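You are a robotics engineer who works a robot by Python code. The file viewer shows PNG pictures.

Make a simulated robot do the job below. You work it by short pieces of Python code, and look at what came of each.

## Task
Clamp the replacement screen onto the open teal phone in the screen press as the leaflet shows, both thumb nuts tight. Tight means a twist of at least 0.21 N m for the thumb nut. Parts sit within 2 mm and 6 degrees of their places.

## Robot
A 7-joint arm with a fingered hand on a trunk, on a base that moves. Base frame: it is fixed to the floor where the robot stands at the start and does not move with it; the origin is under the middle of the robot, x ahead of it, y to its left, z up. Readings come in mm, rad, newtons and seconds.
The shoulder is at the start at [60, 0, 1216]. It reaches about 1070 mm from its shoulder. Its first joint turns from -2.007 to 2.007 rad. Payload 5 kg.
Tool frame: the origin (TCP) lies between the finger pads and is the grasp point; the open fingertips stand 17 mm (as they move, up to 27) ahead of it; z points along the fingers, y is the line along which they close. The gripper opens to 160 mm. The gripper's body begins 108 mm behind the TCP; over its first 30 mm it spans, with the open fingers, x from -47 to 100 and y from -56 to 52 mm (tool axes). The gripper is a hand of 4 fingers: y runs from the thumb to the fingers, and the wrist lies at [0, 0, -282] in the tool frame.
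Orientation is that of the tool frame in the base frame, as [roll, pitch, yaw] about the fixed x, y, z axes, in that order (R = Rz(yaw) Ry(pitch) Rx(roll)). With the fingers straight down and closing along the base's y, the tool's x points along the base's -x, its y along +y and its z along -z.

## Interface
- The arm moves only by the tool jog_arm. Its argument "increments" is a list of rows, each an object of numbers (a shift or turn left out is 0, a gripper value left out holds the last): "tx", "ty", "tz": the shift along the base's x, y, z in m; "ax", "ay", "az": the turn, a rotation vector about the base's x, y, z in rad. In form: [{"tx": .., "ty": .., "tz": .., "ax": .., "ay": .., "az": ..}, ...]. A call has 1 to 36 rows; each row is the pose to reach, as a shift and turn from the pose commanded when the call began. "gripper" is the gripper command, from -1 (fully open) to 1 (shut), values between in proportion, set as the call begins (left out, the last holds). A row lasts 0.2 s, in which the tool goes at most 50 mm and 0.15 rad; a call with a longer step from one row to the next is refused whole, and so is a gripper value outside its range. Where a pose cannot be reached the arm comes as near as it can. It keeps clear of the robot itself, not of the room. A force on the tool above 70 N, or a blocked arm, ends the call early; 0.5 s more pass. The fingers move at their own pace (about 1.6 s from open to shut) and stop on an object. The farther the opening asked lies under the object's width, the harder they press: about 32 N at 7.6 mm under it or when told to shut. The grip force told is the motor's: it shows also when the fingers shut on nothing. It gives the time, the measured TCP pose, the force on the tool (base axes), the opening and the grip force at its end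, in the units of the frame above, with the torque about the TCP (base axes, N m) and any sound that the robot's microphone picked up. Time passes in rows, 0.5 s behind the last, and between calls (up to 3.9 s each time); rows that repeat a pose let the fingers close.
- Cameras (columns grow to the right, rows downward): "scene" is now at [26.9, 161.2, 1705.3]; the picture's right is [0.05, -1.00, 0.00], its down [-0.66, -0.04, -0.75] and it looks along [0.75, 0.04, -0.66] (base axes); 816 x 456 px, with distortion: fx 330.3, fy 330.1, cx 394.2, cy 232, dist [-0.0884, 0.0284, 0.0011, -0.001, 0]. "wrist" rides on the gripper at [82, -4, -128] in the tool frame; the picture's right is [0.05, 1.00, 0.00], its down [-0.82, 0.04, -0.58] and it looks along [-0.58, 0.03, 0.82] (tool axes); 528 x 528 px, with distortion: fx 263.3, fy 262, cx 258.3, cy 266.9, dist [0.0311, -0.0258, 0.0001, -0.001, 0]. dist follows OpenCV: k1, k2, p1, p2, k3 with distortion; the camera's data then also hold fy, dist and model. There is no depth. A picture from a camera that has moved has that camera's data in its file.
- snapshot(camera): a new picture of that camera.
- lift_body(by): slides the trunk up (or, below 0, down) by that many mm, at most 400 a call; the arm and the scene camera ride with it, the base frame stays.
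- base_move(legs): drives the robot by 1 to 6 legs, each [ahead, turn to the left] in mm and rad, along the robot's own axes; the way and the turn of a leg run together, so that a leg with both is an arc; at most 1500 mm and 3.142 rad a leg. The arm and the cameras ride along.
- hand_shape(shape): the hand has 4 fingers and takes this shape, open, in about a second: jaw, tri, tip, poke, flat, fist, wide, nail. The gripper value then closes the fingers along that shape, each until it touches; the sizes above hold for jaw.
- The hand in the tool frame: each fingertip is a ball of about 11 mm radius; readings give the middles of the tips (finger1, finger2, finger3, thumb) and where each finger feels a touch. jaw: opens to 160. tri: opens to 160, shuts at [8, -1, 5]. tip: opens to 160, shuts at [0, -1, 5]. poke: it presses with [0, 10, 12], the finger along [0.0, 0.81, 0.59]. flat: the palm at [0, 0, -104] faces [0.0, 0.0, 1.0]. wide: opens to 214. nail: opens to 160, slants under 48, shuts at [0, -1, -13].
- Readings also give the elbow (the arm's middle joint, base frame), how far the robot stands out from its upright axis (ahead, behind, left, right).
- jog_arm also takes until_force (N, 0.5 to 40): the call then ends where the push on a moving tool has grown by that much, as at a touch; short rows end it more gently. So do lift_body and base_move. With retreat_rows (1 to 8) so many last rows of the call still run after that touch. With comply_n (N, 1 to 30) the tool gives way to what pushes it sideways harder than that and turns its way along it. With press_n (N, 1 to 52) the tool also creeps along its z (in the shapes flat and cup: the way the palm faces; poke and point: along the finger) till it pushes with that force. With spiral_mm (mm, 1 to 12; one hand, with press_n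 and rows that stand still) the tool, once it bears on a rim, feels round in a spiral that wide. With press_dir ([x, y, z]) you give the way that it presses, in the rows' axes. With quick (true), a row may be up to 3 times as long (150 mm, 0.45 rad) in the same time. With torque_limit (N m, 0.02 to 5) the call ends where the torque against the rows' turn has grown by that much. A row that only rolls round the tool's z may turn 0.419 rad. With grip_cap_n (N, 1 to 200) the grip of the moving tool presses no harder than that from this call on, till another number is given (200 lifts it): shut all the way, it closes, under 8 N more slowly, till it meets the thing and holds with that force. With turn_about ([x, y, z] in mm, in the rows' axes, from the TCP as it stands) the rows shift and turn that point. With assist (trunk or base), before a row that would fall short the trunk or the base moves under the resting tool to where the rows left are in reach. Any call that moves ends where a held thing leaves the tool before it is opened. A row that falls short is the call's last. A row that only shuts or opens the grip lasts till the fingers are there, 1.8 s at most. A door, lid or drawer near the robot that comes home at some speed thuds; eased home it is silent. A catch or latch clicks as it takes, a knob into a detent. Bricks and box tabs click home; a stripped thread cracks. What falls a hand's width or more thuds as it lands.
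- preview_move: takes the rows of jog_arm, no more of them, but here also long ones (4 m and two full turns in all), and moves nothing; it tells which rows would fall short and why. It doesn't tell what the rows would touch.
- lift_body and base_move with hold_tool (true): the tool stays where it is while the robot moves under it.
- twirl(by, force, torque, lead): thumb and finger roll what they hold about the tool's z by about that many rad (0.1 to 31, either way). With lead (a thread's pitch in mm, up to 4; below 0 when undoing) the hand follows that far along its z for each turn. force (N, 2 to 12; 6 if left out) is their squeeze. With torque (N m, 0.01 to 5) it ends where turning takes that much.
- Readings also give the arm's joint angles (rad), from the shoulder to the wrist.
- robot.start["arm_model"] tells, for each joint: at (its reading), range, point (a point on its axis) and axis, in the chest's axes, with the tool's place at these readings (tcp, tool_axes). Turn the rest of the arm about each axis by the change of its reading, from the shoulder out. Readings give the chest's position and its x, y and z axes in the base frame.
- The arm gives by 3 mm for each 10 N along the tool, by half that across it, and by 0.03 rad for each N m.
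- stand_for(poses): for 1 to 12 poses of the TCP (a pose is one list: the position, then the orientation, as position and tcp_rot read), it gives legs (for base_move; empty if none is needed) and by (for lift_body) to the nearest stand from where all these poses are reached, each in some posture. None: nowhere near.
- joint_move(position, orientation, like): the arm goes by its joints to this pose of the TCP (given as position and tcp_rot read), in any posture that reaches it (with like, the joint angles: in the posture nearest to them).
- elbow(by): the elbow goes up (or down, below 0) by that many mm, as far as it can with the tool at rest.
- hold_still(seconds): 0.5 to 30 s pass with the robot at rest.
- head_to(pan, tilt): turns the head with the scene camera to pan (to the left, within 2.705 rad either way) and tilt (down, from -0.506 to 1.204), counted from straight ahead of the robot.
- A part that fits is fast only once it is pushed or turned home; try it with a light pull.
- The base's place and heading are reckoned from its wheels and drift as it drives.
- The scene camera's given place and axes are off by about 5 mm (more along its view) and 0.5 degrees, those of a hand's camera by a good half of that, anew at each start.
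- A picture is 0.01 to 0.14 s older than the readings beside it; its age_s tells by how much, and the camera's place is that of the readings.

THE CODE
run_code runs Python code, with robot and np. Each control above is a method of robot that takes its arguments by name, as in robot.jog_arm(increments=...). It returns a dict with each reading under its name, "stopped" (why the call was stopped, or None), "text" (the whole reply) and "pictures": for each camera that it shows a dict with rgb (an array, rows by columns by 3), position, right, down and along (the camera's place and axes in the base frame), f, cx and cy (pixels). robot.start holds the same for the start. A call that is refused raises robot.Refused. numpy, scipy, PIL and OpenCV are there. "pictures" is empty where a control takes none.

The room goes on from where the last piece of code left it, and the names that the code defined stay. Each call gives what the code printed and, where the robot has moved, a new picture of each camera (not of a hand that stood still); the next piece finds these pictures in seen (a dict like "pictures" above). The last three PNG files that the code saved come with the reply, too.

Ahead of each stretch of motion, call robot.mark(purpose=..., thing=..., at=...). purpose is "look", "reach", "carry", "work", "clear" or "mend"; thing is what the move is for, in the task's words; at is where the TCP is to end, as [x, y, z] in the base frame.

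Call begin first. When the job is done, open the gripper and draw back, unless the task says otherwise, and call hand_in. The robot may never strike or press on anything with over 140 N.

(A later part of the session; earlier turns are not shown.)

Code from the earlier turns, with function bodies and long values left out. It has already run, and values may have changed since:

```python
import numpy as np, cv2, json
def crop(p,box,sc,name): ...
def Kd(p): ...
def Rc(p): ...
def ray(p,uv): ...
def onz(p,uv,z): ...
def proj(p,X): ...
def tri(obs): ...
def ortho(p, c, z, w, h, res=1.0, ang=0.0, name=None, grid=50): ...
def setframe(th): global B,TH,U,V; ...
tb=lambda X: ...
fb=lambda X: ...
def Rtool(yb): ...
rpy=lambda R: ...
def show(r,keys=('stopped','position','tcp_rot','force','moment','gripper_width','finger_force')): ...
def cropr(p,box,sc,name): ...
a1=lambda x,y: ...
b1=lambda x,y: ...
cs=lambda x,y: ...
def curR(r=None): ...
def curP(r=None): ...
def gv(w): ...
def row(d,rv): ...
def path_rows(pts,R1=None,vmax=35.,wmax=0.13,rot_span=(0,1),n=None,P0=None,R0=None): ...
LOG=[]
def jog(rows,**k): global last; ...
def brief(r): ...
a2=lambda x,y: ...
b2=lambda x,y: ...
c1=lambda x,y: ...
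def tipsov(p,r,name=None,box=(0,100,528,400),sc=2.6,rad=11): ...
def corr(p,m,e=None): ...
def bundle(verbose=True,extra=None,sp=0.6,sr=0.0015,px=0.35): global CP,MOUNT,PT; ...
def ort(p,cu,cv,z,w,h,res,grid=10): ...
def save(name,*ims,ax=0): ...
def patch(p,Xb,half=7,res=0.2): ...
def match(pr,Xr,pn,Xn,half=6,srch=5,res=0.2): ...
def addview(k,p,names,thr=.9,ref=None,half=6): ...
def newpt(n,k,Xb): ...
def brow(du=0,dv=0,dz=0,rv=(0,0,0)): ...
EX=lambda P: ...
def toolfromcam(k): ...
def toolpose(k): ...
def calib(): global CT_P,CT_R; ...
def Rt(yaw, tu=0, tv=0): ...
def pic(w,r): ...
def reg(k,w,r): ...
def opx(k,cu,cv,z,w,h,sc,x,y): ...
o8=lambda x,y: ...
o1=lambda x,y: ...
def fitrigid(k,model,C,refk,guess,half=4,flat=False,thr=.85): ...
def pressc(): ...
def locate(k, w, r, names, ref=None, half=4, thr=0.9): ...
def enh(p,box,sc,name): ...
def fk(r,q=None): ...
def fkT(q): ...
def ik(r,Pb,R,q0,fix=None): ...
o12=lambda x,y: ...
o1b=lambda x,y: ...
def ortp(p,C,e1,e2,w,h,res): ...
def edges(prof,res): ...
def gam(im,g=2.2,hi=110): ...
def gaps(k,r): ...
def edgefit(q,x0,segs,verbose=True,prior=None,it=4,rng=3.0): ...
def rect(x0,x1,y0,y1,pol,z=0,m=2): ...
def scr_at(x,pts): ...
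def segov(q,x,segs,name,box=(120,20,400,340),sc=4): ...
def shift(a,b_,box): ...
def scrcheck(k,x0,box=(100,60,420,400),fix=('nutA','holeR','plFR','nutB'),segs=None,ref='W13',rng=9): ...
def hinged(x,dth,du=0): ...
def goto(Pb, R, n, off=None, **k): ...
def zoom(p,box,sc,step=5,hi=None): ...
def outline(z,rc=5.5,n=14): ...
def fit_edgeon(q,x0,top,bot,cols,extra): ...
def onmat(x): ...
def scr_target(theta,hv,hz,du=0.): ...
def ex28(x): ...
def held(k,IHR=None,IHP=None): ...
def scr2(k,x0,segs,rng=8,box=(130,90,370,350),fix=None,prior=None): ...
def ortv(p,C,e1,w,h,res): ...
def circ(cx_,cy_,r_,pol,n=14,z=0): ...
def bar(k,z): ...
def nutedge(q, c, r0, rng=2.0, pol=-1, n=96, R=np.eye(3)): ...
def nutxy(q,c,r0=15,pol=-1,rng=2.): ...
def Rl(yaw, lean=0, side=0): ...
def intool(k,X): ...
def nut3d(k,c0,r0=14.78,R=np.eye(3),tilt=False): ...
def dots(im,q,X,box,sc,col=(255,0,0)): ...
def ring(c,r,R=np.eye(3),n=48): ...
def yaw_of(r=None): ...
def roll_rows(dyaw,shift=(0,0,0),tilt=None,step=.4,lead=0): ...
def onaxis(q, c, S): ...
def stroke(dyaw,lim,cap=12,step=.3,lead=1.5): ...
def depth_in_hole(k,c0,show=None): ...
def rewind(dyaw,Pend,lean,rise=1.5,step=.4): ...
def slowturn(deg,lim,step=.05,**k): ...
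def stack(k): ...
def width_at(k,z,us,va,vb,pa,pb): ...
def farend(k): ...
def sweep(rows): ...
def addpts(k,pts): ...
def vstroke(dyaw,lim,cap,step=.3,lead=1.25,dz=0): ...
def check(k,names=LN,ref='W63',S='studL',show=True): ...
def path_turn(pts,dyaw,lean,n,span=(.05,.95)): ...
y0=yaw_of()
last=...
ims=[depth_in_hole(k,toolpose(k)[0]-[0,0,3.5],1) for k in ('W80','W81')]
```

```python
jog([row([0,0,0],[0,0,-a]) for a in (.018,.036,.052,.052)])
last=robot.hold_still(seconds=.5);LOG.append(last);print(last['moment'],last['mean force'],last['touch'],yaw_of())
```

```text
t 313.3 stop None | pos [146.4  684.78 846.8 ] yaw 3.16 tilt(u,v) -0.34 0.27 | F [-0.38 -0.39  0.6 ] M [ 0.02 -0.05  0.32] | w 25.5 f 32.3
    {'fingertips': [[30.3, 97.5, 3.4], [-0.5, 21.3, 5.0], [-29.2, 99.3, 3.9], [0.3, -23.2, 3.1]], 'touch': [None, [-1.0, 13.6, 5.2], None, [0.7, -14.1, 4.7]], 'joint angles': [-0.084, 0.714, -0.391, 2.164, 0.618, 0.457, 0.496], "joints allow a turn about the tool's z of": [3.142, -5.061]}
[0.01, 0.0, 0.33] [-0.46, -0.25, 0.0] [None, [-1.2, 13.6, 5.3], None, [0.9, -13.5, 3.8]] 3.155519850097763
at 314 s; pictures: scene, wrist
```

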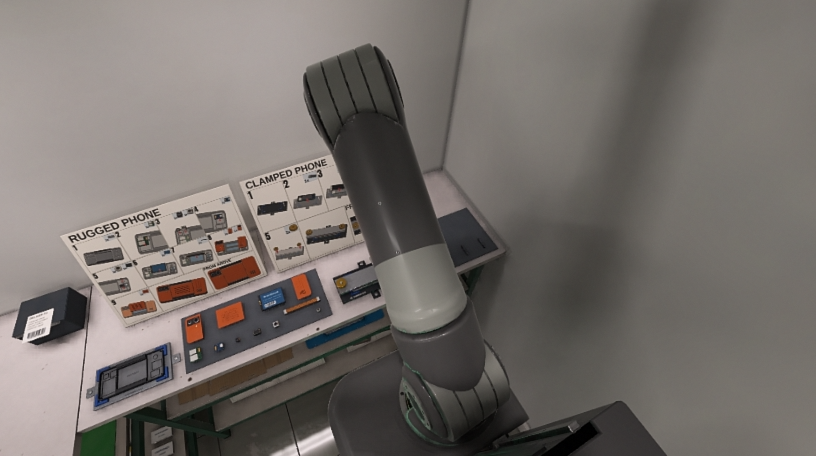

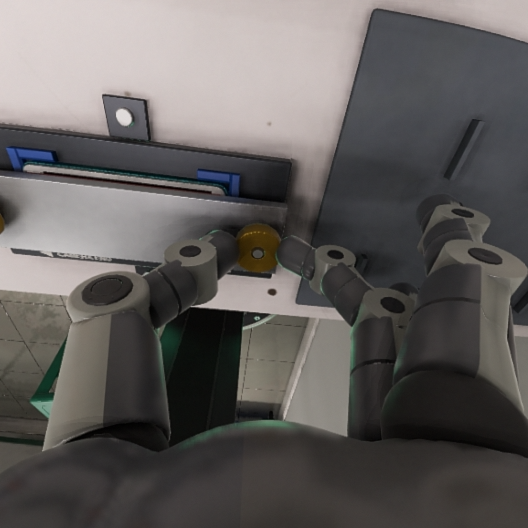

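```python
P=tb(curP())
robot.mark(purpose='clear',thing='thumb nut',at=list(map(float,fb(P+[0,0,25]))))
jog([brow(0,0,.3)],gripper=gv(42))
robot.mark(purpose='reach',thing='thumb nut',at=list(map(float,fb([-21.3,685.6,849.5]))))
P=tb(curP())
rows=path_turn([P+[0,0,42],[-21.3,685.8,890],[-21.3,685.8,849.6]],88-yaw_of(),0,16,(0.08,.92))
print([o_[0] for o_ in sweep(rows)],min(o_[2] for o_ in sweep(rows)))
jog(rows)
```

```text
t 315.3 stop None | pos [146.89 685.98 849.9 ] yaw 2.76 tilt(u,v) -0.45 0.27 | F [ 0.24 -0.21  0.5 ] M [-0.   -0.01  0.02] | w 41.8 f 0.1
    {'fingertips': [[30.1, 118.6, -9.0], [-0.5, 31.7, 7.6], [-29.4, 122.8, -13.8], [0.3, -34.1, 3.4]], 'joint angles': [-0.089, 0.714, -0.398, 2.161, 0.618, 0.464, 0.504], "joints allow a turn about the tool's z of": [3.142, -5.061]}
[[147.0, 686.0, 853.0], [147.0, 686.0, 860.0], [145.0, 686.0, 873.0], [133.0, 686.0, 884.0], [116.0, 686.0, 888.0], [98.0, 686.0, 890.0], [80.0, 686.0, 891.0], [63.0, 686.0, 891.0], [45.0, 686.0, 890.0], [27.0, 686.0, 889.0], [9.0, 686.0, 887.0], [-8.0, 686.0, 883.0], [-20.0, 686.0, 872.0], [-21.0, 686.0, 859.0], [-21.0, 686.0, 852.0], [-21.0, 686.0, 850.0]] 27
t 318.9 stop None | pos [-20.19 684.22 849.5 ] yaw 87.72 tilt(u,v) 0.34 -0.05 | F [-0.9  0.7 -0.4] M [ 0.01 -0.    0.03] | w 41.8 f 0.0
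    {'fingertips': [[29.6, 124.0, -15.3], [-0.5, 31.7, 7.6], [-29.9, 124.0, -14.2], [0.3, -34.1, 3.4]], 'joint angles': [-0.241, 0.66, -0.112, 2.194, 0.134, 0.344, -0.098], "joints allow a turn about the tool's z of": [4.189, -4.014]}
at 319 s; pictures: scene, wrist
```

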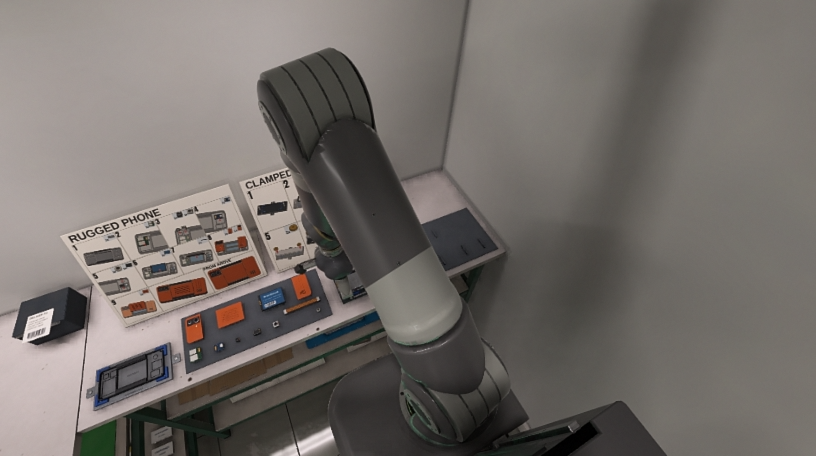

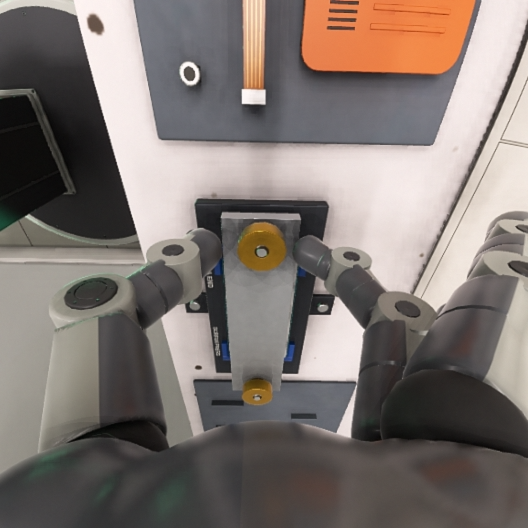

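```python
P,d=check('W82',['prFL','prBL','prFR','prBR','stain','ptxt','arrow','l10'],None,'studL');print(proj(CP['W82'],fb(PT['studL'])))
```

```text
W82 ['prFL', 'prBL', 'prFR', 'prBR', 'stain'] shift [ 3.56 -0.98  0.35] rms 0.93 TCP [-17.41 683.08 849.37] read [-20.19 684.22 849.5 ]
W82 nut [-16.77 685.32 842.53] tool [-0.56  2.25  6.84] hole [-16.3  685.38 842.53] 4.36 tip - top 0.85
TCP [-17.41 683.08 849.37] shift to centre [-3.66  3.01  0.  ]
[[261.88 248.04]]
at 319 s; pictures: a.png
```

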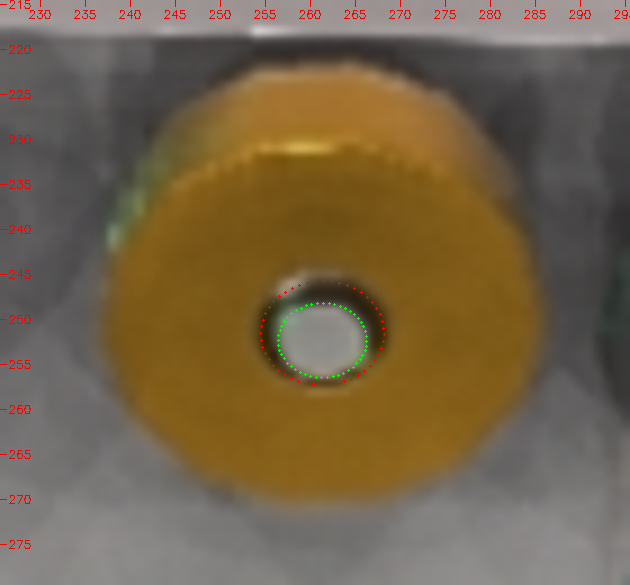

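```python
robot.mark(purpose='work',thing='thumb nut',at=list(map(float,fb([-21.1,685.9,849.5]))))
jog([brow(-.4,2.5,0.1)]*2,gripper=gv(8),grip_cap_n=32)
y0=yaw_of();m0=last['moment'][2]
slowturn(110,max(.12,.22-m0),.06);print('turned',(y0-yaw_of())%360)
```

```text
t 319.8 stop None | pos [-22.37 687.07 849.2 ] yaw 87.72 tilt(u,v) 0.23 -0.04 | F [-0.62 -0.72  0.  ] M [0.   0.03 0.1 ] | w 22.0 f 32.4
    {'fingertips': [[29.5, 121.6, -10.2], [0.4, 21.0, 5.7], [-30.3, 120.6, -12.1], [-0.3, -25.1, 3.8]], 'touch': [None, [-1.6, 14.2, 5.9], None, [0.6, -15.6, 3.4]], 'joint angles': [-0.243, 0.663, -0.113, 2.187, 0.133, 0.349, -0.098], "joints allow a turn about the tool's z of": [4.189, -4.014]}
t 320.8 stop stopped in row 2: the torque grew by the amount asked; the commanded pose is now the measured one | pos [-22.8  686.81 848.7 ] yaw 84.92 tilt(u,v) 0.24 0.13 | F [-0.38 -0.39 -0.1 ] M [0.01 0.03 0.27] | w 22.9 f 32.5
    {'fingertips': [[29.8, 98.7, 3.3], [0.4, 21.0, 5.7], [-30.0, 98.3, 2.6], [0.2, -24.1, 3.5]], 'touch': [None, [-2.2, 14.9, 6.1], None, [-0.4, -15.2, 3.8]], 'joint angles': [-0.25, 0.665, -0.12, 2.189, 0.155, 0.344, -0.065], "joints allow a turn about the tool's z of": [4.189, -4.014], 'stopped in row 2': 'the torque grew by the amount asked; the commanded pose is now the measured one'}
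turned 2.8067631781091364
at 321 s; pictures: scene, wrist
```

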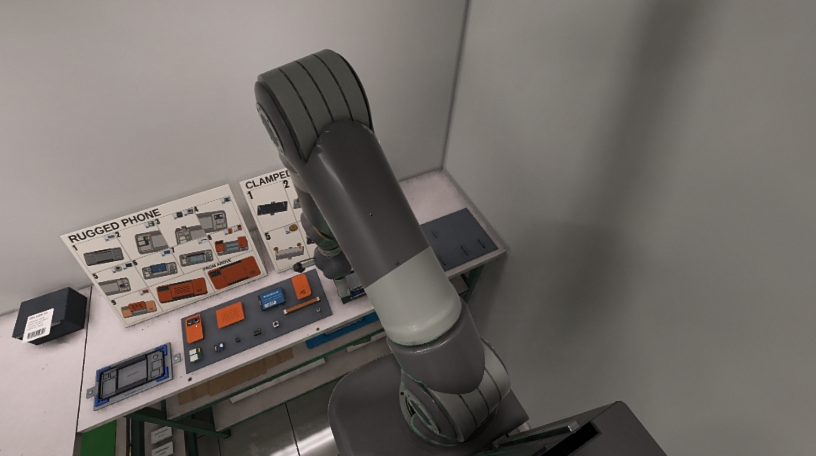

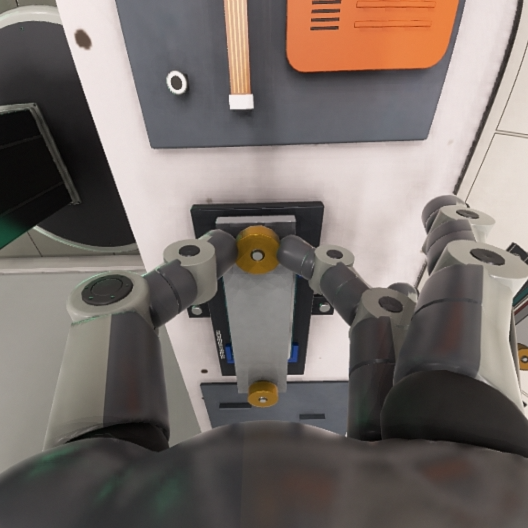

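```python
reg('W83',seen['wrist'],last)
jog([row([0,0,0],[0,0,-a]) for a in (.011,.022,.022)])
for _ in range(2):
    last=robot.hold_still(seconds=.5);LOG.append(last);print(last['moment'],last['mean force'],last['touch'],round(yaw_of(),2))
```

```text
t 321.5 stop None | pos [-22.7  686.77 848.7 ] yaw 83.77 tilt(u,v) 0.09 0.31 | F [ 0.16 -0.93  0.2 ] M [0.01 0.01 0.15] | w 22.9 f 31.9
    {'fingertips': [[30.2, 96.9, 4.9], [0.4, 21.0, 5.7], [-30.0, 94.2, 4.1], [0.2, -24.1, 3.5]], 'touch': [None, [-2.2, 13.3, 5.7], None, [0.4, -14.9, 4.7]], 'joint angles': [-0.253, 0.665, -0.124, 2.19, 0.164, 0.34, -0.052], "joints allow a turn about the tool's z of": [4.189, -4.014]}
[-0.02, -0.02, 0.14] [-0.15, -1.09, 0.05] [None, [-1.9, 13.7, 6.4], None, [1.0, -15.6, 4.5]] 83.77
[-0.02, -0.03, 0.13] [-0.29, -1.27, 0.03] [None, [-1.9, 13.5, 5.6], None, [1.0, -15.4, 4.3]] 83.77
at 323 s; pictures: scene, wrist
```

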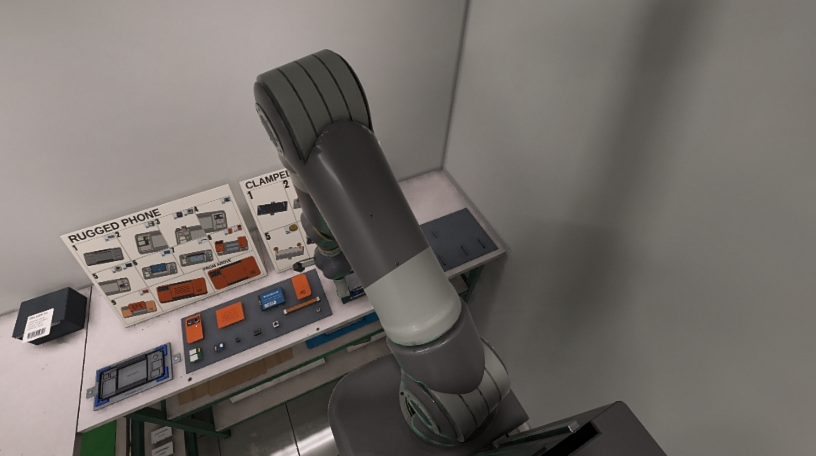

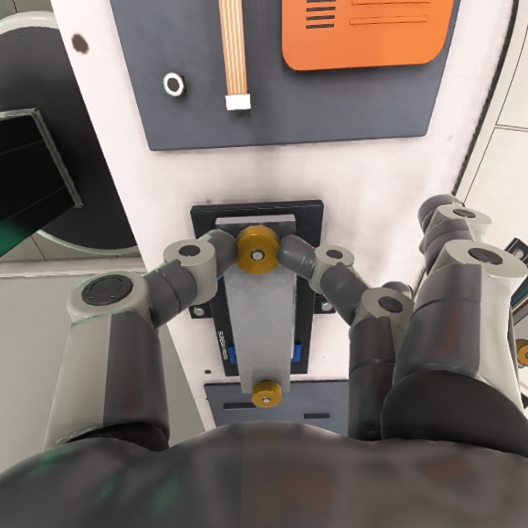

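```python
reg('W84',seen['wrist'],last)
save('a.png',*[zoom(CP[k],(222,218,292,283),9,hi=200) for k in ('W83','W84')],ax=1)
y0=yaw_of()
slowturn(48,.15,.025);print('turned',(y0-yaw_of())%360)
```

```text
t 323.7 stop stopped in row 4: the torque grew by the amount asked; the commanded pose is now the measured one | pos [-22.46 685.27 848.9 ] yaw 80.73 tilt(u,v) 0.23 0.35 | F [1.02 0.12 0.2 ] M [ 0.03 -0.    0.26] | w 23.1 f 32.2
    {'fingertips': [[30.2, 96.9, 4.9], [0.4, 21.0, 5.7], [-30.0, 94.2, 4.1], [0.2, -24.1, 3.5]], 'touch': [None, [-1.8, 15.3, 5.8], None, [0.4, -15.8, 3.3]], 'joint angles': [-0.26, 0.665, -0.131, 2.19, 0.185, 0.342, -0.019], "joints allow a turn about the tool's z of": [4.014, -4.014], 'stopped in row 4': 'the torque grew by the amount asked; the commanded pose is now the measured one'}
turned 3.0361839829446353
at 324 s; pictures: scene, wrist, a.png
```

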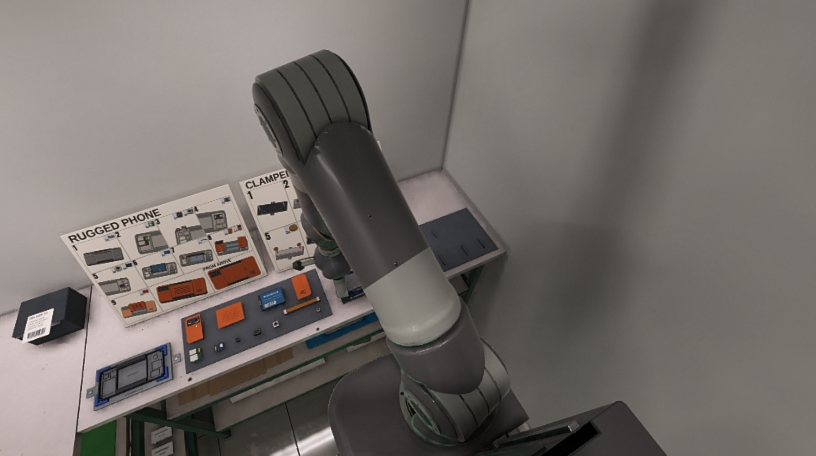

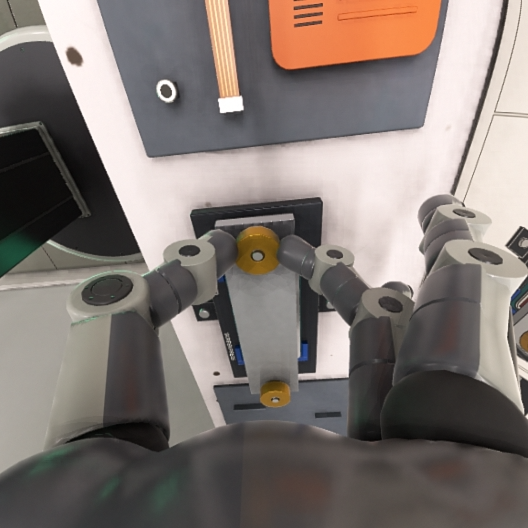

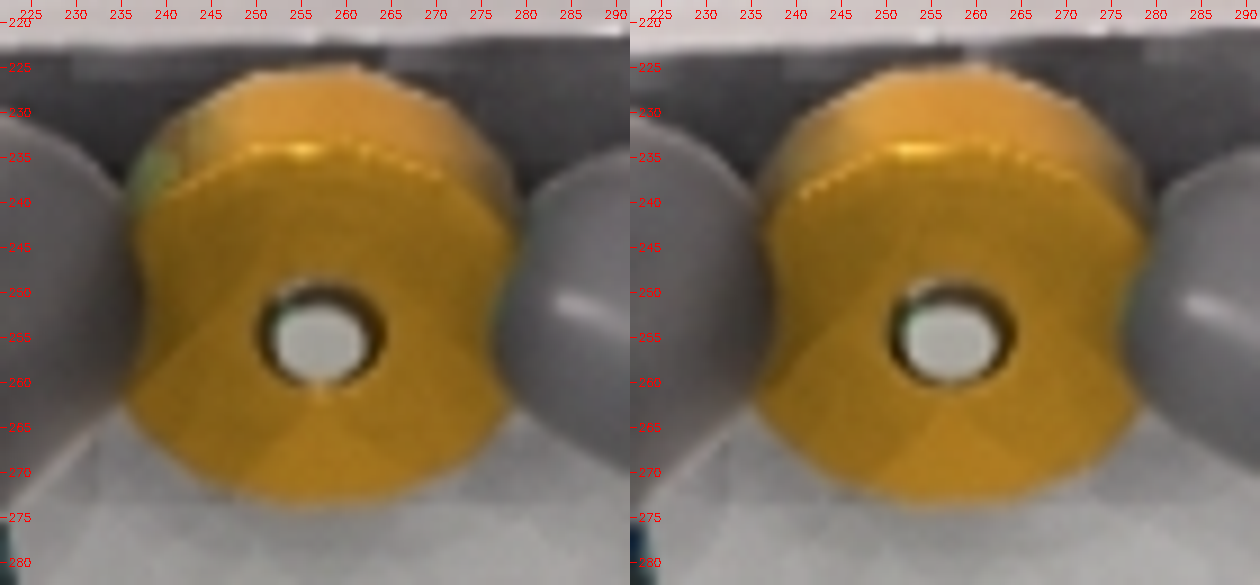

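```python
reg('W85',seen['wrist'],last)
for _ in range(3):
    last=robot.hold_still(seconds=.6);LOG.append(last);print(last['time_s'],last['moment'],last['mean force'],last['touch'],round(yaw_of(),2))
def nutang(k,S):
    q=CP[k];c=toolpose(k)[0]-[0,0,3.8];c,r_,E=nutxy(q,c);c,r_,_=nutxy(q,c)
    E=nutedge(q,c,r_,1.2,-1,n=280);yw=np.arctan2(*tb(toolpose(k)[1][:,1])[[1,0]])
    ok=(E[:,5]>0)&(E[:,2]>.5*np.median(E[:,2]))&(np.abs(np.sin(E[:,0]-yw))>.55);a=E[ok,0]
    A=np.c_[np.cos(14*a),np.sin(14*a),np.ones_like(a),np.cos(a),np.sin(a),np.cos(2*a),np.sin(2*a)];x=np.linalg.lstsq(A,E[ok,1],rcond=None)[0]
    return round(np.hypot(*x[:2]),2),round(np.degrees(np.arctan2(x[1],x[0]))/14%(360/14),1),round(np.degrees(yw),1)
for k in ('W82','W83','W84','W85','W79','W80','W81'): print(k,nutang(k,0))
```

```text
324.3 [0.04, 0.01, 0.23] [-0.25, -0.84, -0.12] [None, [-1.7, 15.3, 6.9], None, [-0.3, -16.0, 3.8]] 80.73
324.9 [0.04, 0.0, 0.23] [-0.56, -0.94, 0.33] [None, [-2.6, 15.3, 6.2], None, [-0.3, -15.9, 3.4]] 80.73
325.5 [0.02, 0.0, 0.24] [0.0, -0.62, 0.13] [None, [-2.1, 14.5, 5.8], None, [0.4, -15.4, 4.2]] 80.73
W82 (np.float64(0.18), np.float64(18.3), np.float64(87.7))
W83 (np.float64(0.17), np.float64(18.5), np.float64(85.0))
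W84 (np.float64(0.1), np.float64(15.4), np.float64(83.8))
W85 (np.float64(0.08), np.float64(13.8), np.float64(80.8))
W79 (np.float64(0.17), np.float64(6.9), np.float64(146.4))
W80 (np.float64(0.06), np.float64(12.5), np.float64(21.0))
W81 (np.float64(0.06), np.float64(24.5), np.float64(6.0))
at 326 s; pictures: scene, wrist
```

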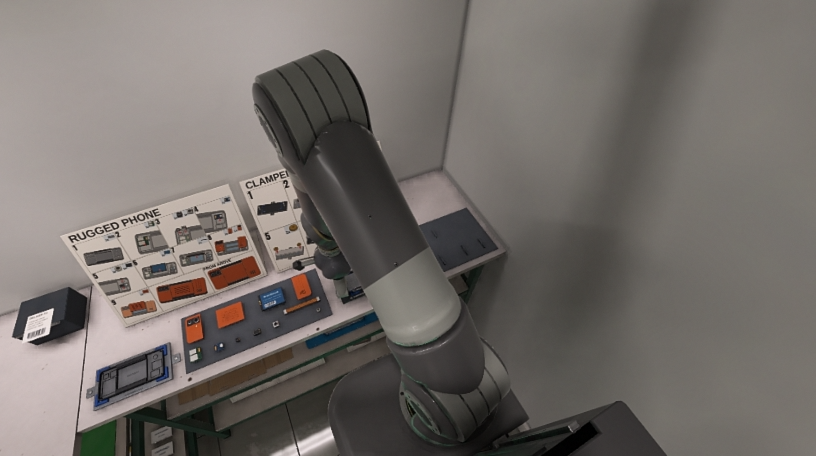

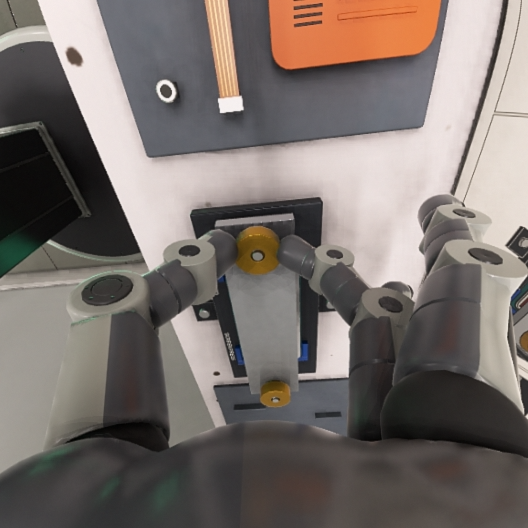

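```python
hist=[]
for i in range(8):
    last=robot.jog_arm(increments=[row([0,0,0],[0,0,-.035])]);LOG.append(last)
    m=last['moment'][2];hist.append(m);print(round(yaw_of(),1),last['moment'],last['force'],last['touch'][1],last['touch'][3],last['gripper_width'],{k:v for k,v in last.items() if 'sound' in k or 'hear' in k},last['stopped'])
    if m>.39 or (len(hist)>=4 and min(hist[-4:])>=.26): break
```

```text
79.3 [0.03, 0.01, 0.38] [-0.7, 0.1, 0.0] [-2.3, 15.2, 5.9] [-1.0, -15.9, 4.6] 23.1 {} None
77.4 [0.0, -0.01, 0.3] [-1.0, 1.4, -0.1] [-3.0, 15.7, 6.1] [-1.4, -16.6, 4.0] 23.1 {} None
74.9 [0.02, -0.03, 0.07] [-0.7, 5.9, 0.6] [-2.6, 14.1, 5.6] [-2.7, -15.3, 3.4] 23.1 {} None
72.7 [0.02, -0.03, 0.11] [-0.4, 8.1, 0.0] [-2.9, 14.5, 5.8] [-3.9, -15.5, 4.4] 23.0 {} None
70.5 [0.03, -0.09, 0.16] [0.3, 7.6, -0.3] [-2.2, 15.4, 6.4] [-3.0, -13.6, 3.0] 22.4 {} None
68.8 [0.04, -0.05, 0.09] [-0.3, 6.4, 0.3] [-2.8, 13.7, 6.0] [-2.9, -14.0, 3.2] 22.3 {} None
66.9 [0.0, -0.01, 0.21] [-0.3, 7.4, 0.2] [-3.5, 14.1, 5.9] [-3.5, -14.1, 3.8] 22.3 {} None
64.7 [0.07, -0.08, 0.18] [2.0, 7.6, 0.0] [-3.0, 15.1, 6.4] [-2.3, -14.1, 3.2] 22.5 {} None
at 329 s; pictures: scene, wrist
```

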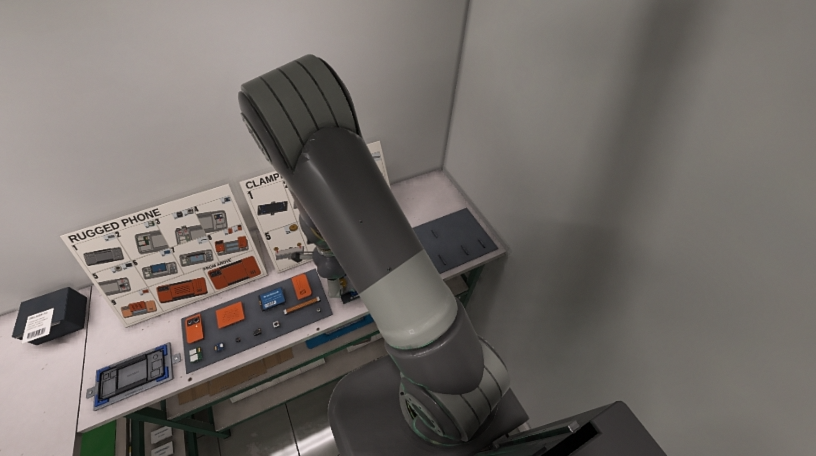

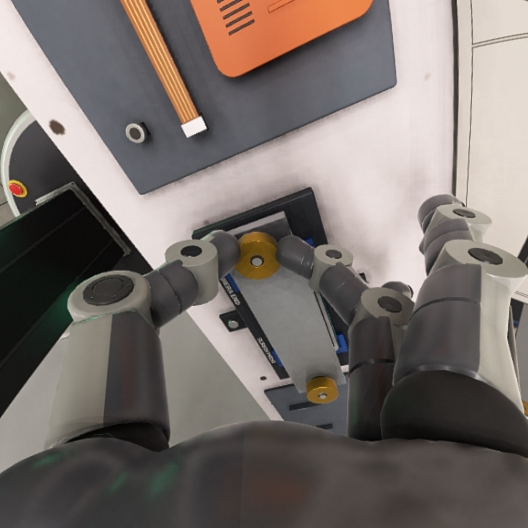

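```python
reg('W86',seen['wrist'],last)
for r in LOG[-8:]: print(r['time_s'],tb(r['position']).round(1),tb(r['force']).round(1),r['fingertips'][1],r['fingertips'][3],r['finger_force'],[l for l in r['text'].split('\n') if not any(l.startswith(k) for k in ('time','posi','tcp','force','mom','grip','finger','shape','touch','joint','elbow','trunk','robot','stands','chest','head'))])
print(set(k for r in LOG for k in r.keys()))
def nutang2(k,c0=None):
    q=CP[k];uv={'W82':(261.3,251.6),'W83':(257.2,254.6),'W84':(257.2,254.6),'W85':(257.2,254.6),'W86':(256.5,260)}[k]
    c=tb(onz(q,uv,toolpose(k)[0][2]-3.8));c,_,_=nutxy(q,c,4.2,1,1.2)
    return c,ort(q,c[0],c[1],c[2],40,40,.1,100)
ims=[]
for k in ('W82','W83','W85','W86'):
    c,im=nutang2(k);print(k,c)
    for j in range(14):
        a=np.radians(18.3+j*360/14);cv2.circle(im,(int(200+165*np.cos(a)),int(200-165*np.sin(a))),2,(255,0,0),-1)
    ims.append(im)
save('a.png',np.concatenate(ims[:2],1),np.concatenate(ims[2:],1))
```

```text
326.0 [-22.6 685.4 848.9] [-0.4 -0.6  0. ] [0.4, 21.0, 5.7] [0.2, -24.1, 3.5] 32.2 []
326.5 [-24.2 686.3 848.8] [-1.7 -0.4 -0.1] [0.4, 21.0, 5.7] [0.2, -24.1, 3.5] 32.1 []
327.0 [-24.4 688.1 847.2] [-5.7  1.6  0.6] [0.4, 21.0, 5.7] [0.1, -23.0, 2.4] 32.2 []
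327.6 [-24.8 688.4 847.2] [-7.6  2.7  0. ] [0.4, 21.0, 5.7] [0.1, -23.0, 2.4] 32.0 []
328.2 [-26.4 688.3 847.5] [-6.9  3.2 -0.3] [0.4, 21.0, 5.7] [0.1, -23.0, 2.4] 32.5 []
328.6 [-26.4 688.5 847.4] [-6.   2.2  0.3] [0.4, 21.0, 5.7] [0.1, -23.0, 2.4] 31.7 []
329.0 [-26.3 688.7 847.6] [-7.   2.5  0.2] [0.4, 21.0, 5.7] [0.1, -23.0, 2.4] 32.4 []
329.5 [-26.8 689.2 848. ] [-6.3  4.7  0. ] [0.4, 21.0, 5.7] [0.1, -23.0, 2.4] 31.5 []
{'mean force', 'tcp_rot', 'joint angles', "joints allow a turn about the tool's z of", 'fingers rolled', 'touch', 'stopped in row 8', 'stopped in row 12', 'robot x, y, heading', 'stands out', 'chest axes', 'time_s', 'stopped in row 22', 'stopped in row 5', 'elbow', 'stopped in row 26', 'stopped in row 14', 'head pan, tilt', 'shape', 'stopped in row 11', 'chest position', 'strokes', 'text', 'pictures', 'fingertips', 'position', 'stopped in row 17', 'trunk travel left (down, up)', 'moment', 'finger_force', 'stopped in row 2', 'stopped', 'stopped in row 7', 'force', 'stopped in row 6', 'stopped in row 3', 'gripper_width', 'stopped in row 4', 'stopped in row 20'}
W82 [-18.2  685.32 845.57]
W83 [-21.27 686.3  844.98]
W85 [-20.78 685.13 845.31]
W86 [-21.58 686.33 844.65]
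at 329 s; pictures: a.png
```

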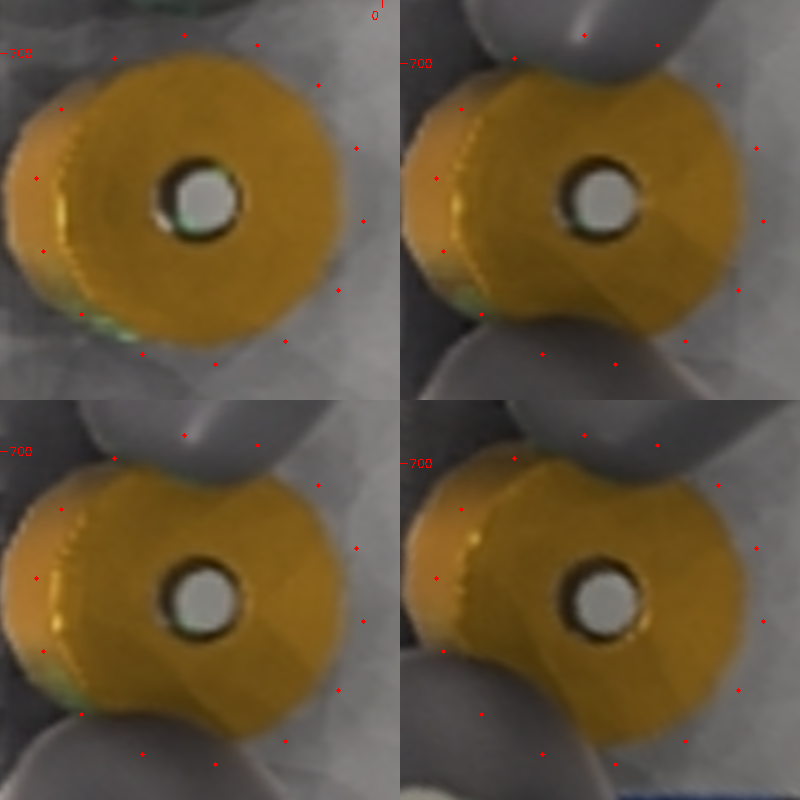

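```python
robot.mark(purpose='mend',thing='thumb nut',at=list(map(float,fb([-21.3,685.6,848]))))
jog([brow(0,0,.5)],gripper=gv(42))
```

```text
t 331.8 stop None | pos [-24.15 686.94 847.9 ] yaw 64.58 tilt(u,v) 0.37 -0.01 | F [ 0.17  0.15 -0.1 ] M [0.02 0.   0.02] | w 43.6 f 0.1
    {'fingertips': [[30.1, 122.5, -13.8], [0.4, 31.9, 6.5], [-30.3, 123.9, -14.7], [-0.2, -33.9, 4.3]], 'joint angles': [-0.321, 0.672, -0.195, 2.185, 0.291, 0.365, 0.164], "joints allow a turn about the tool's z of": [3.84, -4.363]}
at 332 s; pictures: scene, wrist
```

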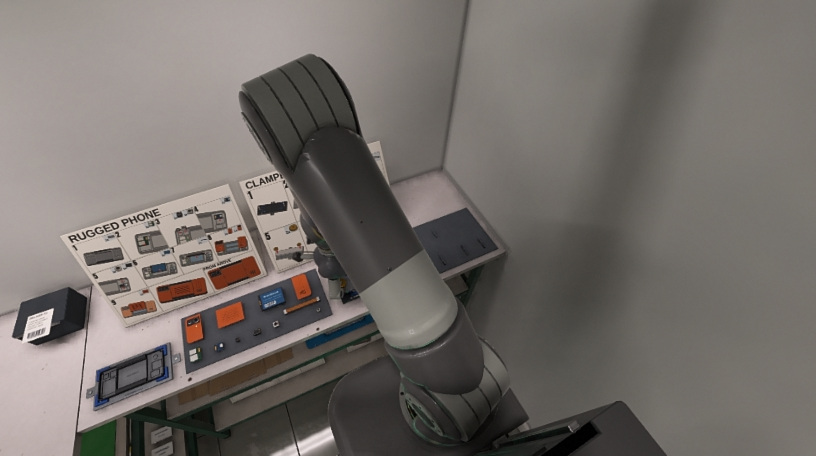

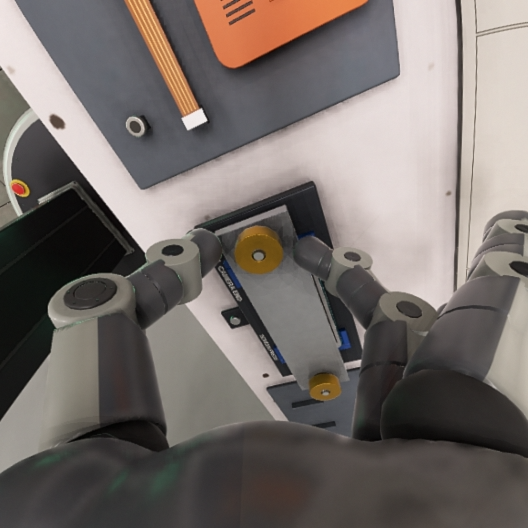

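```python
reg('W87',seen['wrist'],last);q=CP['W87']
def tippx(q,guess):
    # middle of the stud's tip, from the blue channel
    B=q['rgb'][...,2].astype('f4');x0,y0=map(int,np.round(guess));W=B[y0-9:y0+10,x0-9:x0+10];m=(W>(W.max()+np.median(W))/2)
    n,lab,st,ce=cv2.connectedComponentsWithStats(m.astype('u1'));j=1+st[1:,4].argmax();return ce[j]+[x0-9,y0-9]
uv=tippx(q,proj(q,fb(PT['studL']))[0]);S_=tb(onz(q,uv,846.2));print(uv,S_,intool('W87',S_))
def facets(k,c):
    q=CP[k];c,r_,E=nutxy(q,c);E=nutedge(q,c,r_,1.2,-1,n=280);ok=(E[:,5]>0)&(E[:,2]>.4*np.median(E[:,2]));a=E[ok,0]
    A=np.c_[np.cos(14*a),np.sin(14*a),np.ones_like(a),np.cos(a),np.sin(a),np.cos(2*a),np.sin(2*a)];x=np.linalg.lstsq(A,E[ok,1],rcond=None)[0]
    return round(np.hypot(*x[:2]),2),round(np.degrees(np.arctan2(x[1],x[0]))/14%(360/14),1),int(ok.sum())
print('W87',facets('W87',S_-[0,0,.9]),'W82',facets('W82',np.array([-18.2,685.3,845.5])))
save('a.png',ort(CP['W82'],-18.2,685.3,845.5,44,44,.07,100),ort(q,S_[0],S_[1],845.3,44,44,.07,100),ax=1)
```

```text
[258.35 255.86] [-22.52 686.68 846.2 ] [-1.12  0.52  2.07]
W87 (np.float64(0.11), np.float64(11.3), 245) W82 (np.float64(0.15), np.float64(17.9), 252)
at 332 s; pictures: a.png
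```

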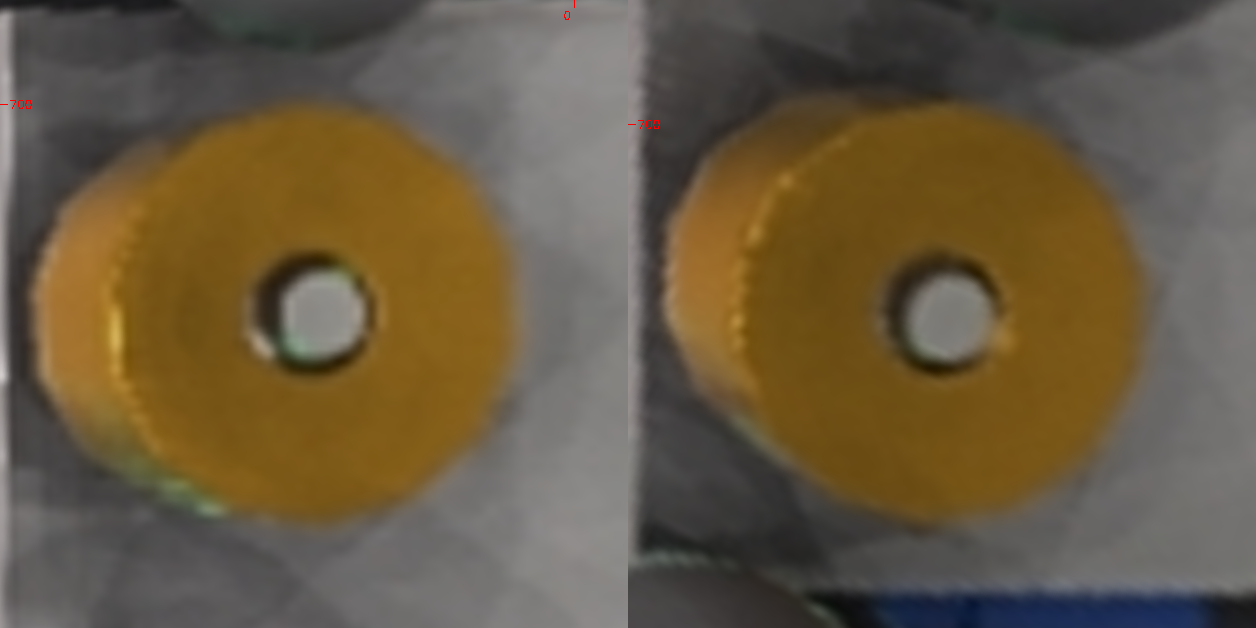

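```python
def polyfit14(k,guess_uv,show=False):
    q=CP[k];uv=tippx(q,guess_uv);S_=tb(onz(q,uv,toolpose(k)[0][2]-3));c=S_-[0,0,.9]
    o=tb(q['position']);az=np.arctan2(c[1]-o[1],c[0]-o[0]);out=[]
    rgb=q['rgb'].astype('f4');G=rgb[...,0]-rgb[...,2];L=rgb.mean(2)
    for nm,dz,a0 in (('far top',0,az),('near bottom',-10.5,az+np.pi)):
        a=a0+np.radians(np.linspace(-52,52,105));tt=np.arange(-2,2.001,.02);rr=[]
        for a_ in a:
            d=np.array([np.cos(a_),np.sin(a_),0]);p=proj(q,fb(c+[0,0,dz]+(14.8+tt)[:,None]*d)).astype('f4')
            pr=cv2.remap(G,p[None,:,0],p[None,:,1],cv2.INTER_CUBIC)[0];pr=(pr-pr[-15:].mean())/(pr[:15].mean()-pr[-15:].mean());rr.append(12.8+np.clip(pr,-.2,1.2).sum()*.02)
        rr=np.array(rr);b=a-a0
        A=np.c_[np.cos(14*a),np.sin(14*a),np.vander(b,5)];x=np.linalg.lstsq(A,rr,rcond=None)[0]
        out.append((nm,round(float(np.hypot(*x[:2])),2),round(float(np.degrees(np.arctan2(x[1],x[0]))/14%(360/14)),1),round(float(np.std(A@x-rr)),2)))
    print(k,'yaw %.1f'%np.degrees(np.arctan2(*tb(toolpose(k)[1][:,1])[[1,0]])),out)
for k,g in (('W82',(261,252)),('W83',(257,255)),('W84',(257,255)),('W85',(257,255)),('W86',(256,261)),('W87',(258,256))): polyfit14(k,g)
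for k,g in (('W79',(256,252)),('W80',(257,253)),('W81',(257,253))): polyfit14(k,g)
```

```text
W82 yaw 87.7 [('far top', 0.09, 16.7, 0.02), ('near bottom', 0.09, 17.0, 0.03)]
W83 yaw 85.0 [('far top', 0.08, 15.7, 0.02), ('near bottom', 0.1, 15.0, 0.04)]
W84 yaw 83.8 [('far top', 0.09, 12.9, 0.02), ('near bottom', 0.1, 12.6, 0.03)]
W85 yaw 80.8 [('far top', 0.08, 12.8, 0.02), ('near bottom', 0.1, 12.3, 0.03)]
W86 yaw 64.8 [('far top', 0.08, 8.1, 0.03), ('near bottom', 0.09, 8.8, 0.03)]
W87 yaw 64.5 [('far top', 0.08, 8.5, 0.02), ('near bottom', 0.09, 9.5, 0.03)]
W79 yaw 146.4 [('far top', 0.1, 7.2, 0.04), ('near bottom', 0.08, 7.5, 0.04)]
W80 yaw 21.0 [('far top', 0.08, 11.1, 0.03), ('near bottom', 0.09, 11.4, 0.06)]
W81 yaw 6.0 [('far top', 0.09, 22.8, 0.03), ('near bottom', 0.12, 24.3, 0.04)]
at 332 s; pictures: none, as the robot has not moved
```

```python
jog(path_turn([tb(curP())+[1.8,-.1,0.1]],23.5-yaw_of(),3.,7,(0,1)))
```

```text
t 333.7 stop None | pos [-22.02 686.6  849.5 ] yaw 23.37 tilt(u,v) 3.01 1.49 | F [-0.22 -0.02  0.4 ] M [0.01 0.03 0.01] | w 43.5 f 0.0
    {'fingertips': [[30.7, 124.8, -14.6], [0.4, 31.9, 6.5], [-29.8, 122.0, -11.4], [-0.2, -33.9, 4.3]], 'joint angles': [-0.536, 0.703, -0.4, 2.199, 0.553, 0.38, 0.681], "joints allow a turn about the tool's z of": [3.142, -5.061]}
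at 334 s; pictures: scene, wrist
```

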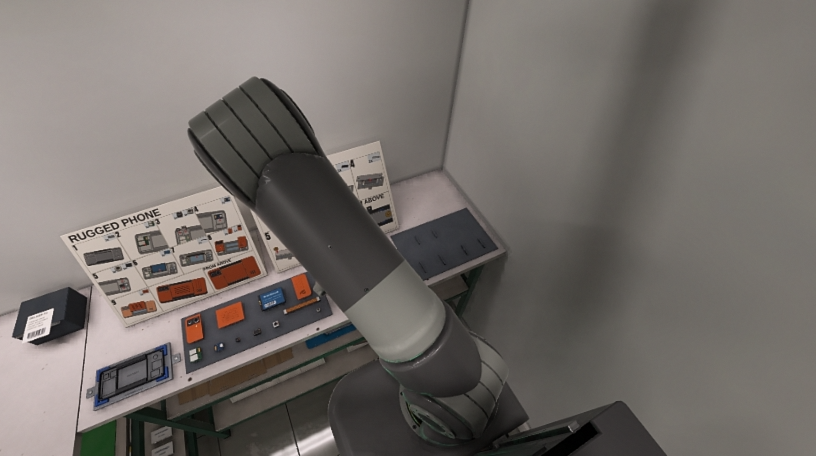

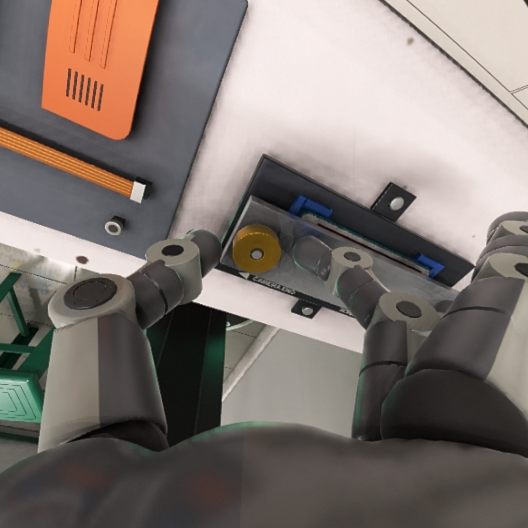

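```python
reg('W88',seen['wrist'],last);q=CP['W88']
uv=tippx(q,proj(q,fb(PT['studL']))[0]);S_=tb(onz(q,uv,846.2));t_=intool('W88',S_);print(uv,S_,t_)
P,R=toolpose('W88');d=tb(R@np.array([t_[0],t_[1]+.6,0]));d[2]=0;print('shift',d)
polyfit14('W88',uv)
save('a.png',zoom(q,(200,195,330,300),8,10,hi=200))
```

```text
[256.39 254.42] [-21.86 685.46 846.2 ] [-0.98 -0.67  3.35]
shift [ 0.32 -0.93  0.  ]
W88 yaw 23.3 [('far top', 0.06, 8.6, 0.03), ('near bottom', 0.11, 9.8, 0.04)]
at 334 s; pictures: a.png
```

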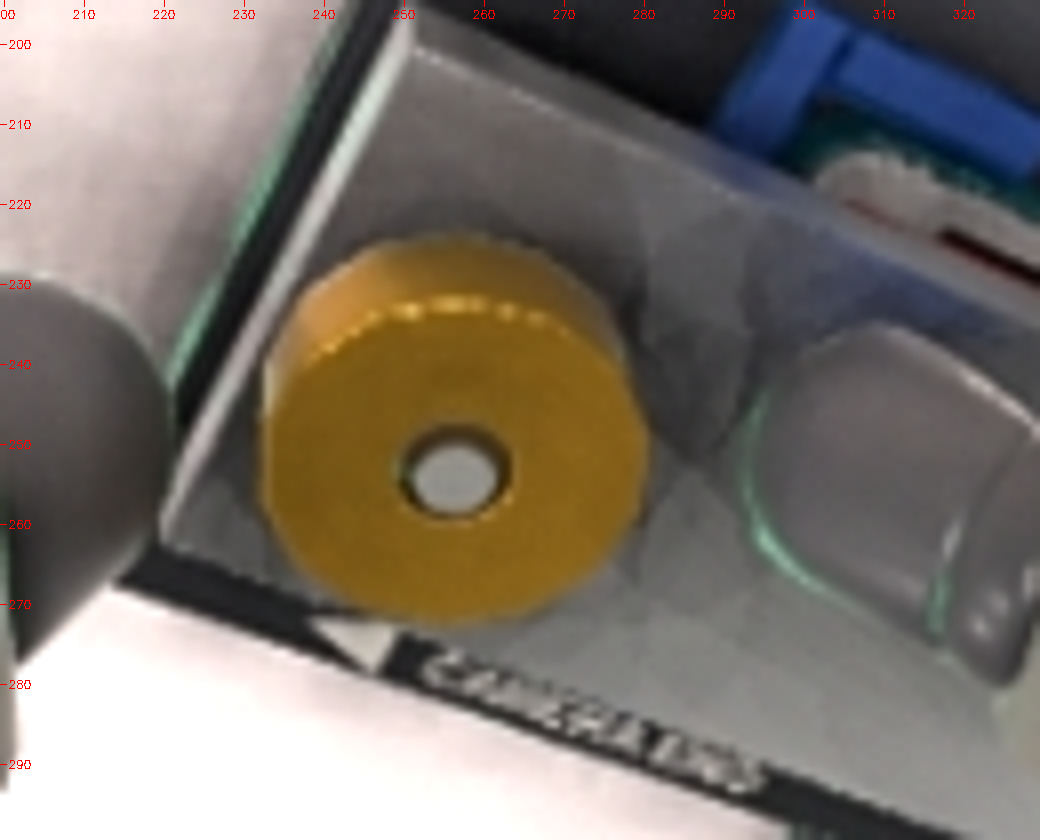

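```python
robot.mark(purpose='work',thing='thumb nut',at=list(map(float,curP())))
jog([brow(.2,-.5,-.3)]*2,gripper=gv(8),grip_cap_n=32)
y0=yaw_of();m0=last['moment'][2]
slowturn(24,float(np.clip(.29-m0,.1,.36)),.02);print('turned',(y0-yaw_of())%360)
for _ in range(2):
    last=robot.hold_still(seconds=.5);LOG.append(last);print(last['moment'],last['mean force'],last['touch'],round(yaw_of(),2))
```

```text
t 335.9 stop None | pos [-21.44 685.38 848.5 ] yaw 22.97 tilt(u,v) 3.12 1.38 | F [-1.34 -2.47 -1.1 ] M [-0.02 -0.04 -0.23] | w 24.4 f 32.2
    {'fingertips': [[29.8, 97.8, 4.8], [-0.5, 20.6, 4.9], [-30.4, 101.0, 2.0], [0.8, -24.2, 2.7]], 'touch': [None, [1.9, 15.3, 5.3], None, [-1.8, -15.5, 4.5]], 'joint angles': [-0.538, 0.705, -0.4, 2.201, 0.557, 0.379, 0.686], "joints allow a turn about the tool's z of": [3.142, -5.061]}
t 343.3 stop None | pos [-21.21 685.4  849.  ] yaw -0.12 tilt(u,v) 3.24 0.22 | F [-1.04  1.4  -0.6 ] M [0.01 0.02 0.34] | w 23.9 f 32.2
    {'fingertips': [[29.3, 93.4, 4.6], [-0.7, 20.5, 6.1], [-31.1, 94.9, 4.3], [0.4, -23.3, 2.9]], 'touch': [None, [-0.2, 13.1, 5.3], None, [0.4, -14.1, 3.8]], 'joint angles': [-0.634, 0.742, -0.51, 2.183, 0.663, 0.468, 0.962], "joints allow a turn about the tool's z of": [2.618, -5.585]}
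turned 23.099764599484605
[-0.01, -0.02, 0.35] [-0.07, 1.82, -0.01] [None, [0.4, 12.7, 5.3], None, [0.4, -13.9, 4.5]] -0.12
[0.01, 0.02, 0.34] [-0.36, 2.11, 0.33] [None, [0.8, 12.6, 5.2], None, [-0.1, -14.7, 4.2]] -0.12
at 344 s; pictures: scene, wrist
```

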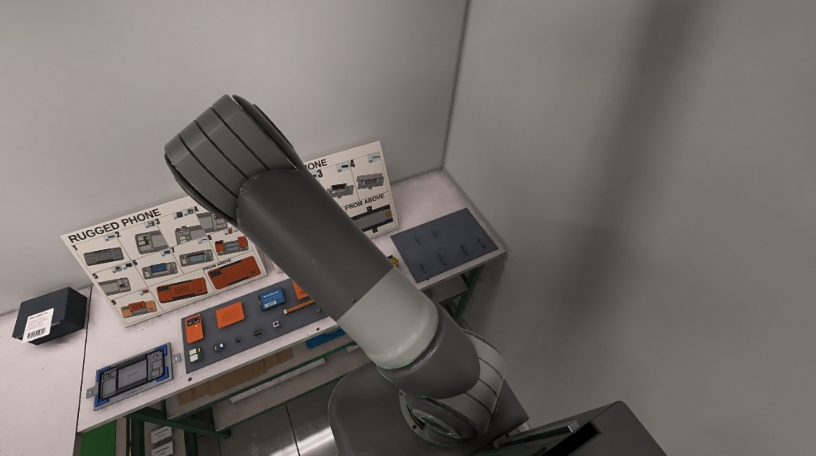

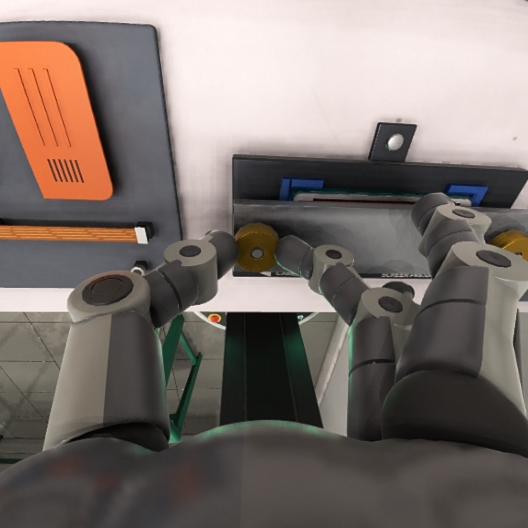

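```python
reg('W89',seen['wrist'],last);q=CP['W89']
uv=tippx(q,proj(q,fb(PT['studL']))[0]);print(uv);polyfit14('W89',uv)
```

```text
[256.86 253.31]
W89 yaw -0.1 [('far top', 0.09, 4.5, 0.06), ('near bottom', 0.16, 7.1, 0.05)]
at 344 s; pictures: none, as the robot has not moved
```

```python
robot.mark(purpose='clear',thing='thumb nut',at=list(map(float,fb([70,630,975]))))
jog([brow(0,0,.3)],gripper=gv(44))
P=tb(curP())
rows=path_rows([P+[0,0,75],[70,630,975]],Rl(0,0),n=10)
print([o_[0] for o_ in sweep(rows)],min(o_[2] for o_ in sweep(rows)),robot.preview_move(increments=rows)['text'][:40])
jog(rows,gripper=-1)
```

```text
t 346.5 stop None | pos [-21.42 685.7  848.9 ] yaw -0.75 tilt(u,v) 3.36 0.13 | F [-0.12  0.48  0.3 ] M [-0.01  0.01  0.03] | w 44.7 f 0.1
    {'fingertips': [[30.3, 124.2, -14.8], [0.0, 32.1, 5.4], [-29.6, 123.6, -15.4], [-0.3, -34.8, 3.8]], 'joint angles': [-0.637, 0.744, -0.513, 2.182, 0.663, 0.471, 0.97], "joints allow a turn about the tool's z of": [2.618, -5.585]}
[[-21.0, 686.0, 855.0], [-21.0, 686.0, 871.0], [-20.0, 685.0, 894.0], [-13.0, 681.0, 916.0], [1.0, 672.0, 933.0], [18.0, 662.0, 945.0], [36.0, 651.0, 956.0], [54.0, 640.0, 966.0], [66.0, 632.0, 973.0], [70.0, 630.0, 975.0]] 113 every row is in reach
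fingertips at the 
t 349.0 stop None | pos [ 72.06 629.87 976.2 ] yaw -0.11 tilt(u,v) -0.15 0.23 | F [-0.45 -0.03  0.5 ] M [-0.02 -0.    0.01] | w 159.6 f 0.1
    {'fingertips': [[30.3, 124.2, -14.8], [0.0, 90.9, 5.9], [-29.6, 123.6, -15.4], [0.3, -91.8, 4.3]], 'joint angles': [-0.654, 0.342, -0.815, 2.382, 0.307, 0.658, 0.873], "joints allow a turn about the tool's z of": [3.665, -5.061]}
at 349 s; pictures: scene, wrist
```

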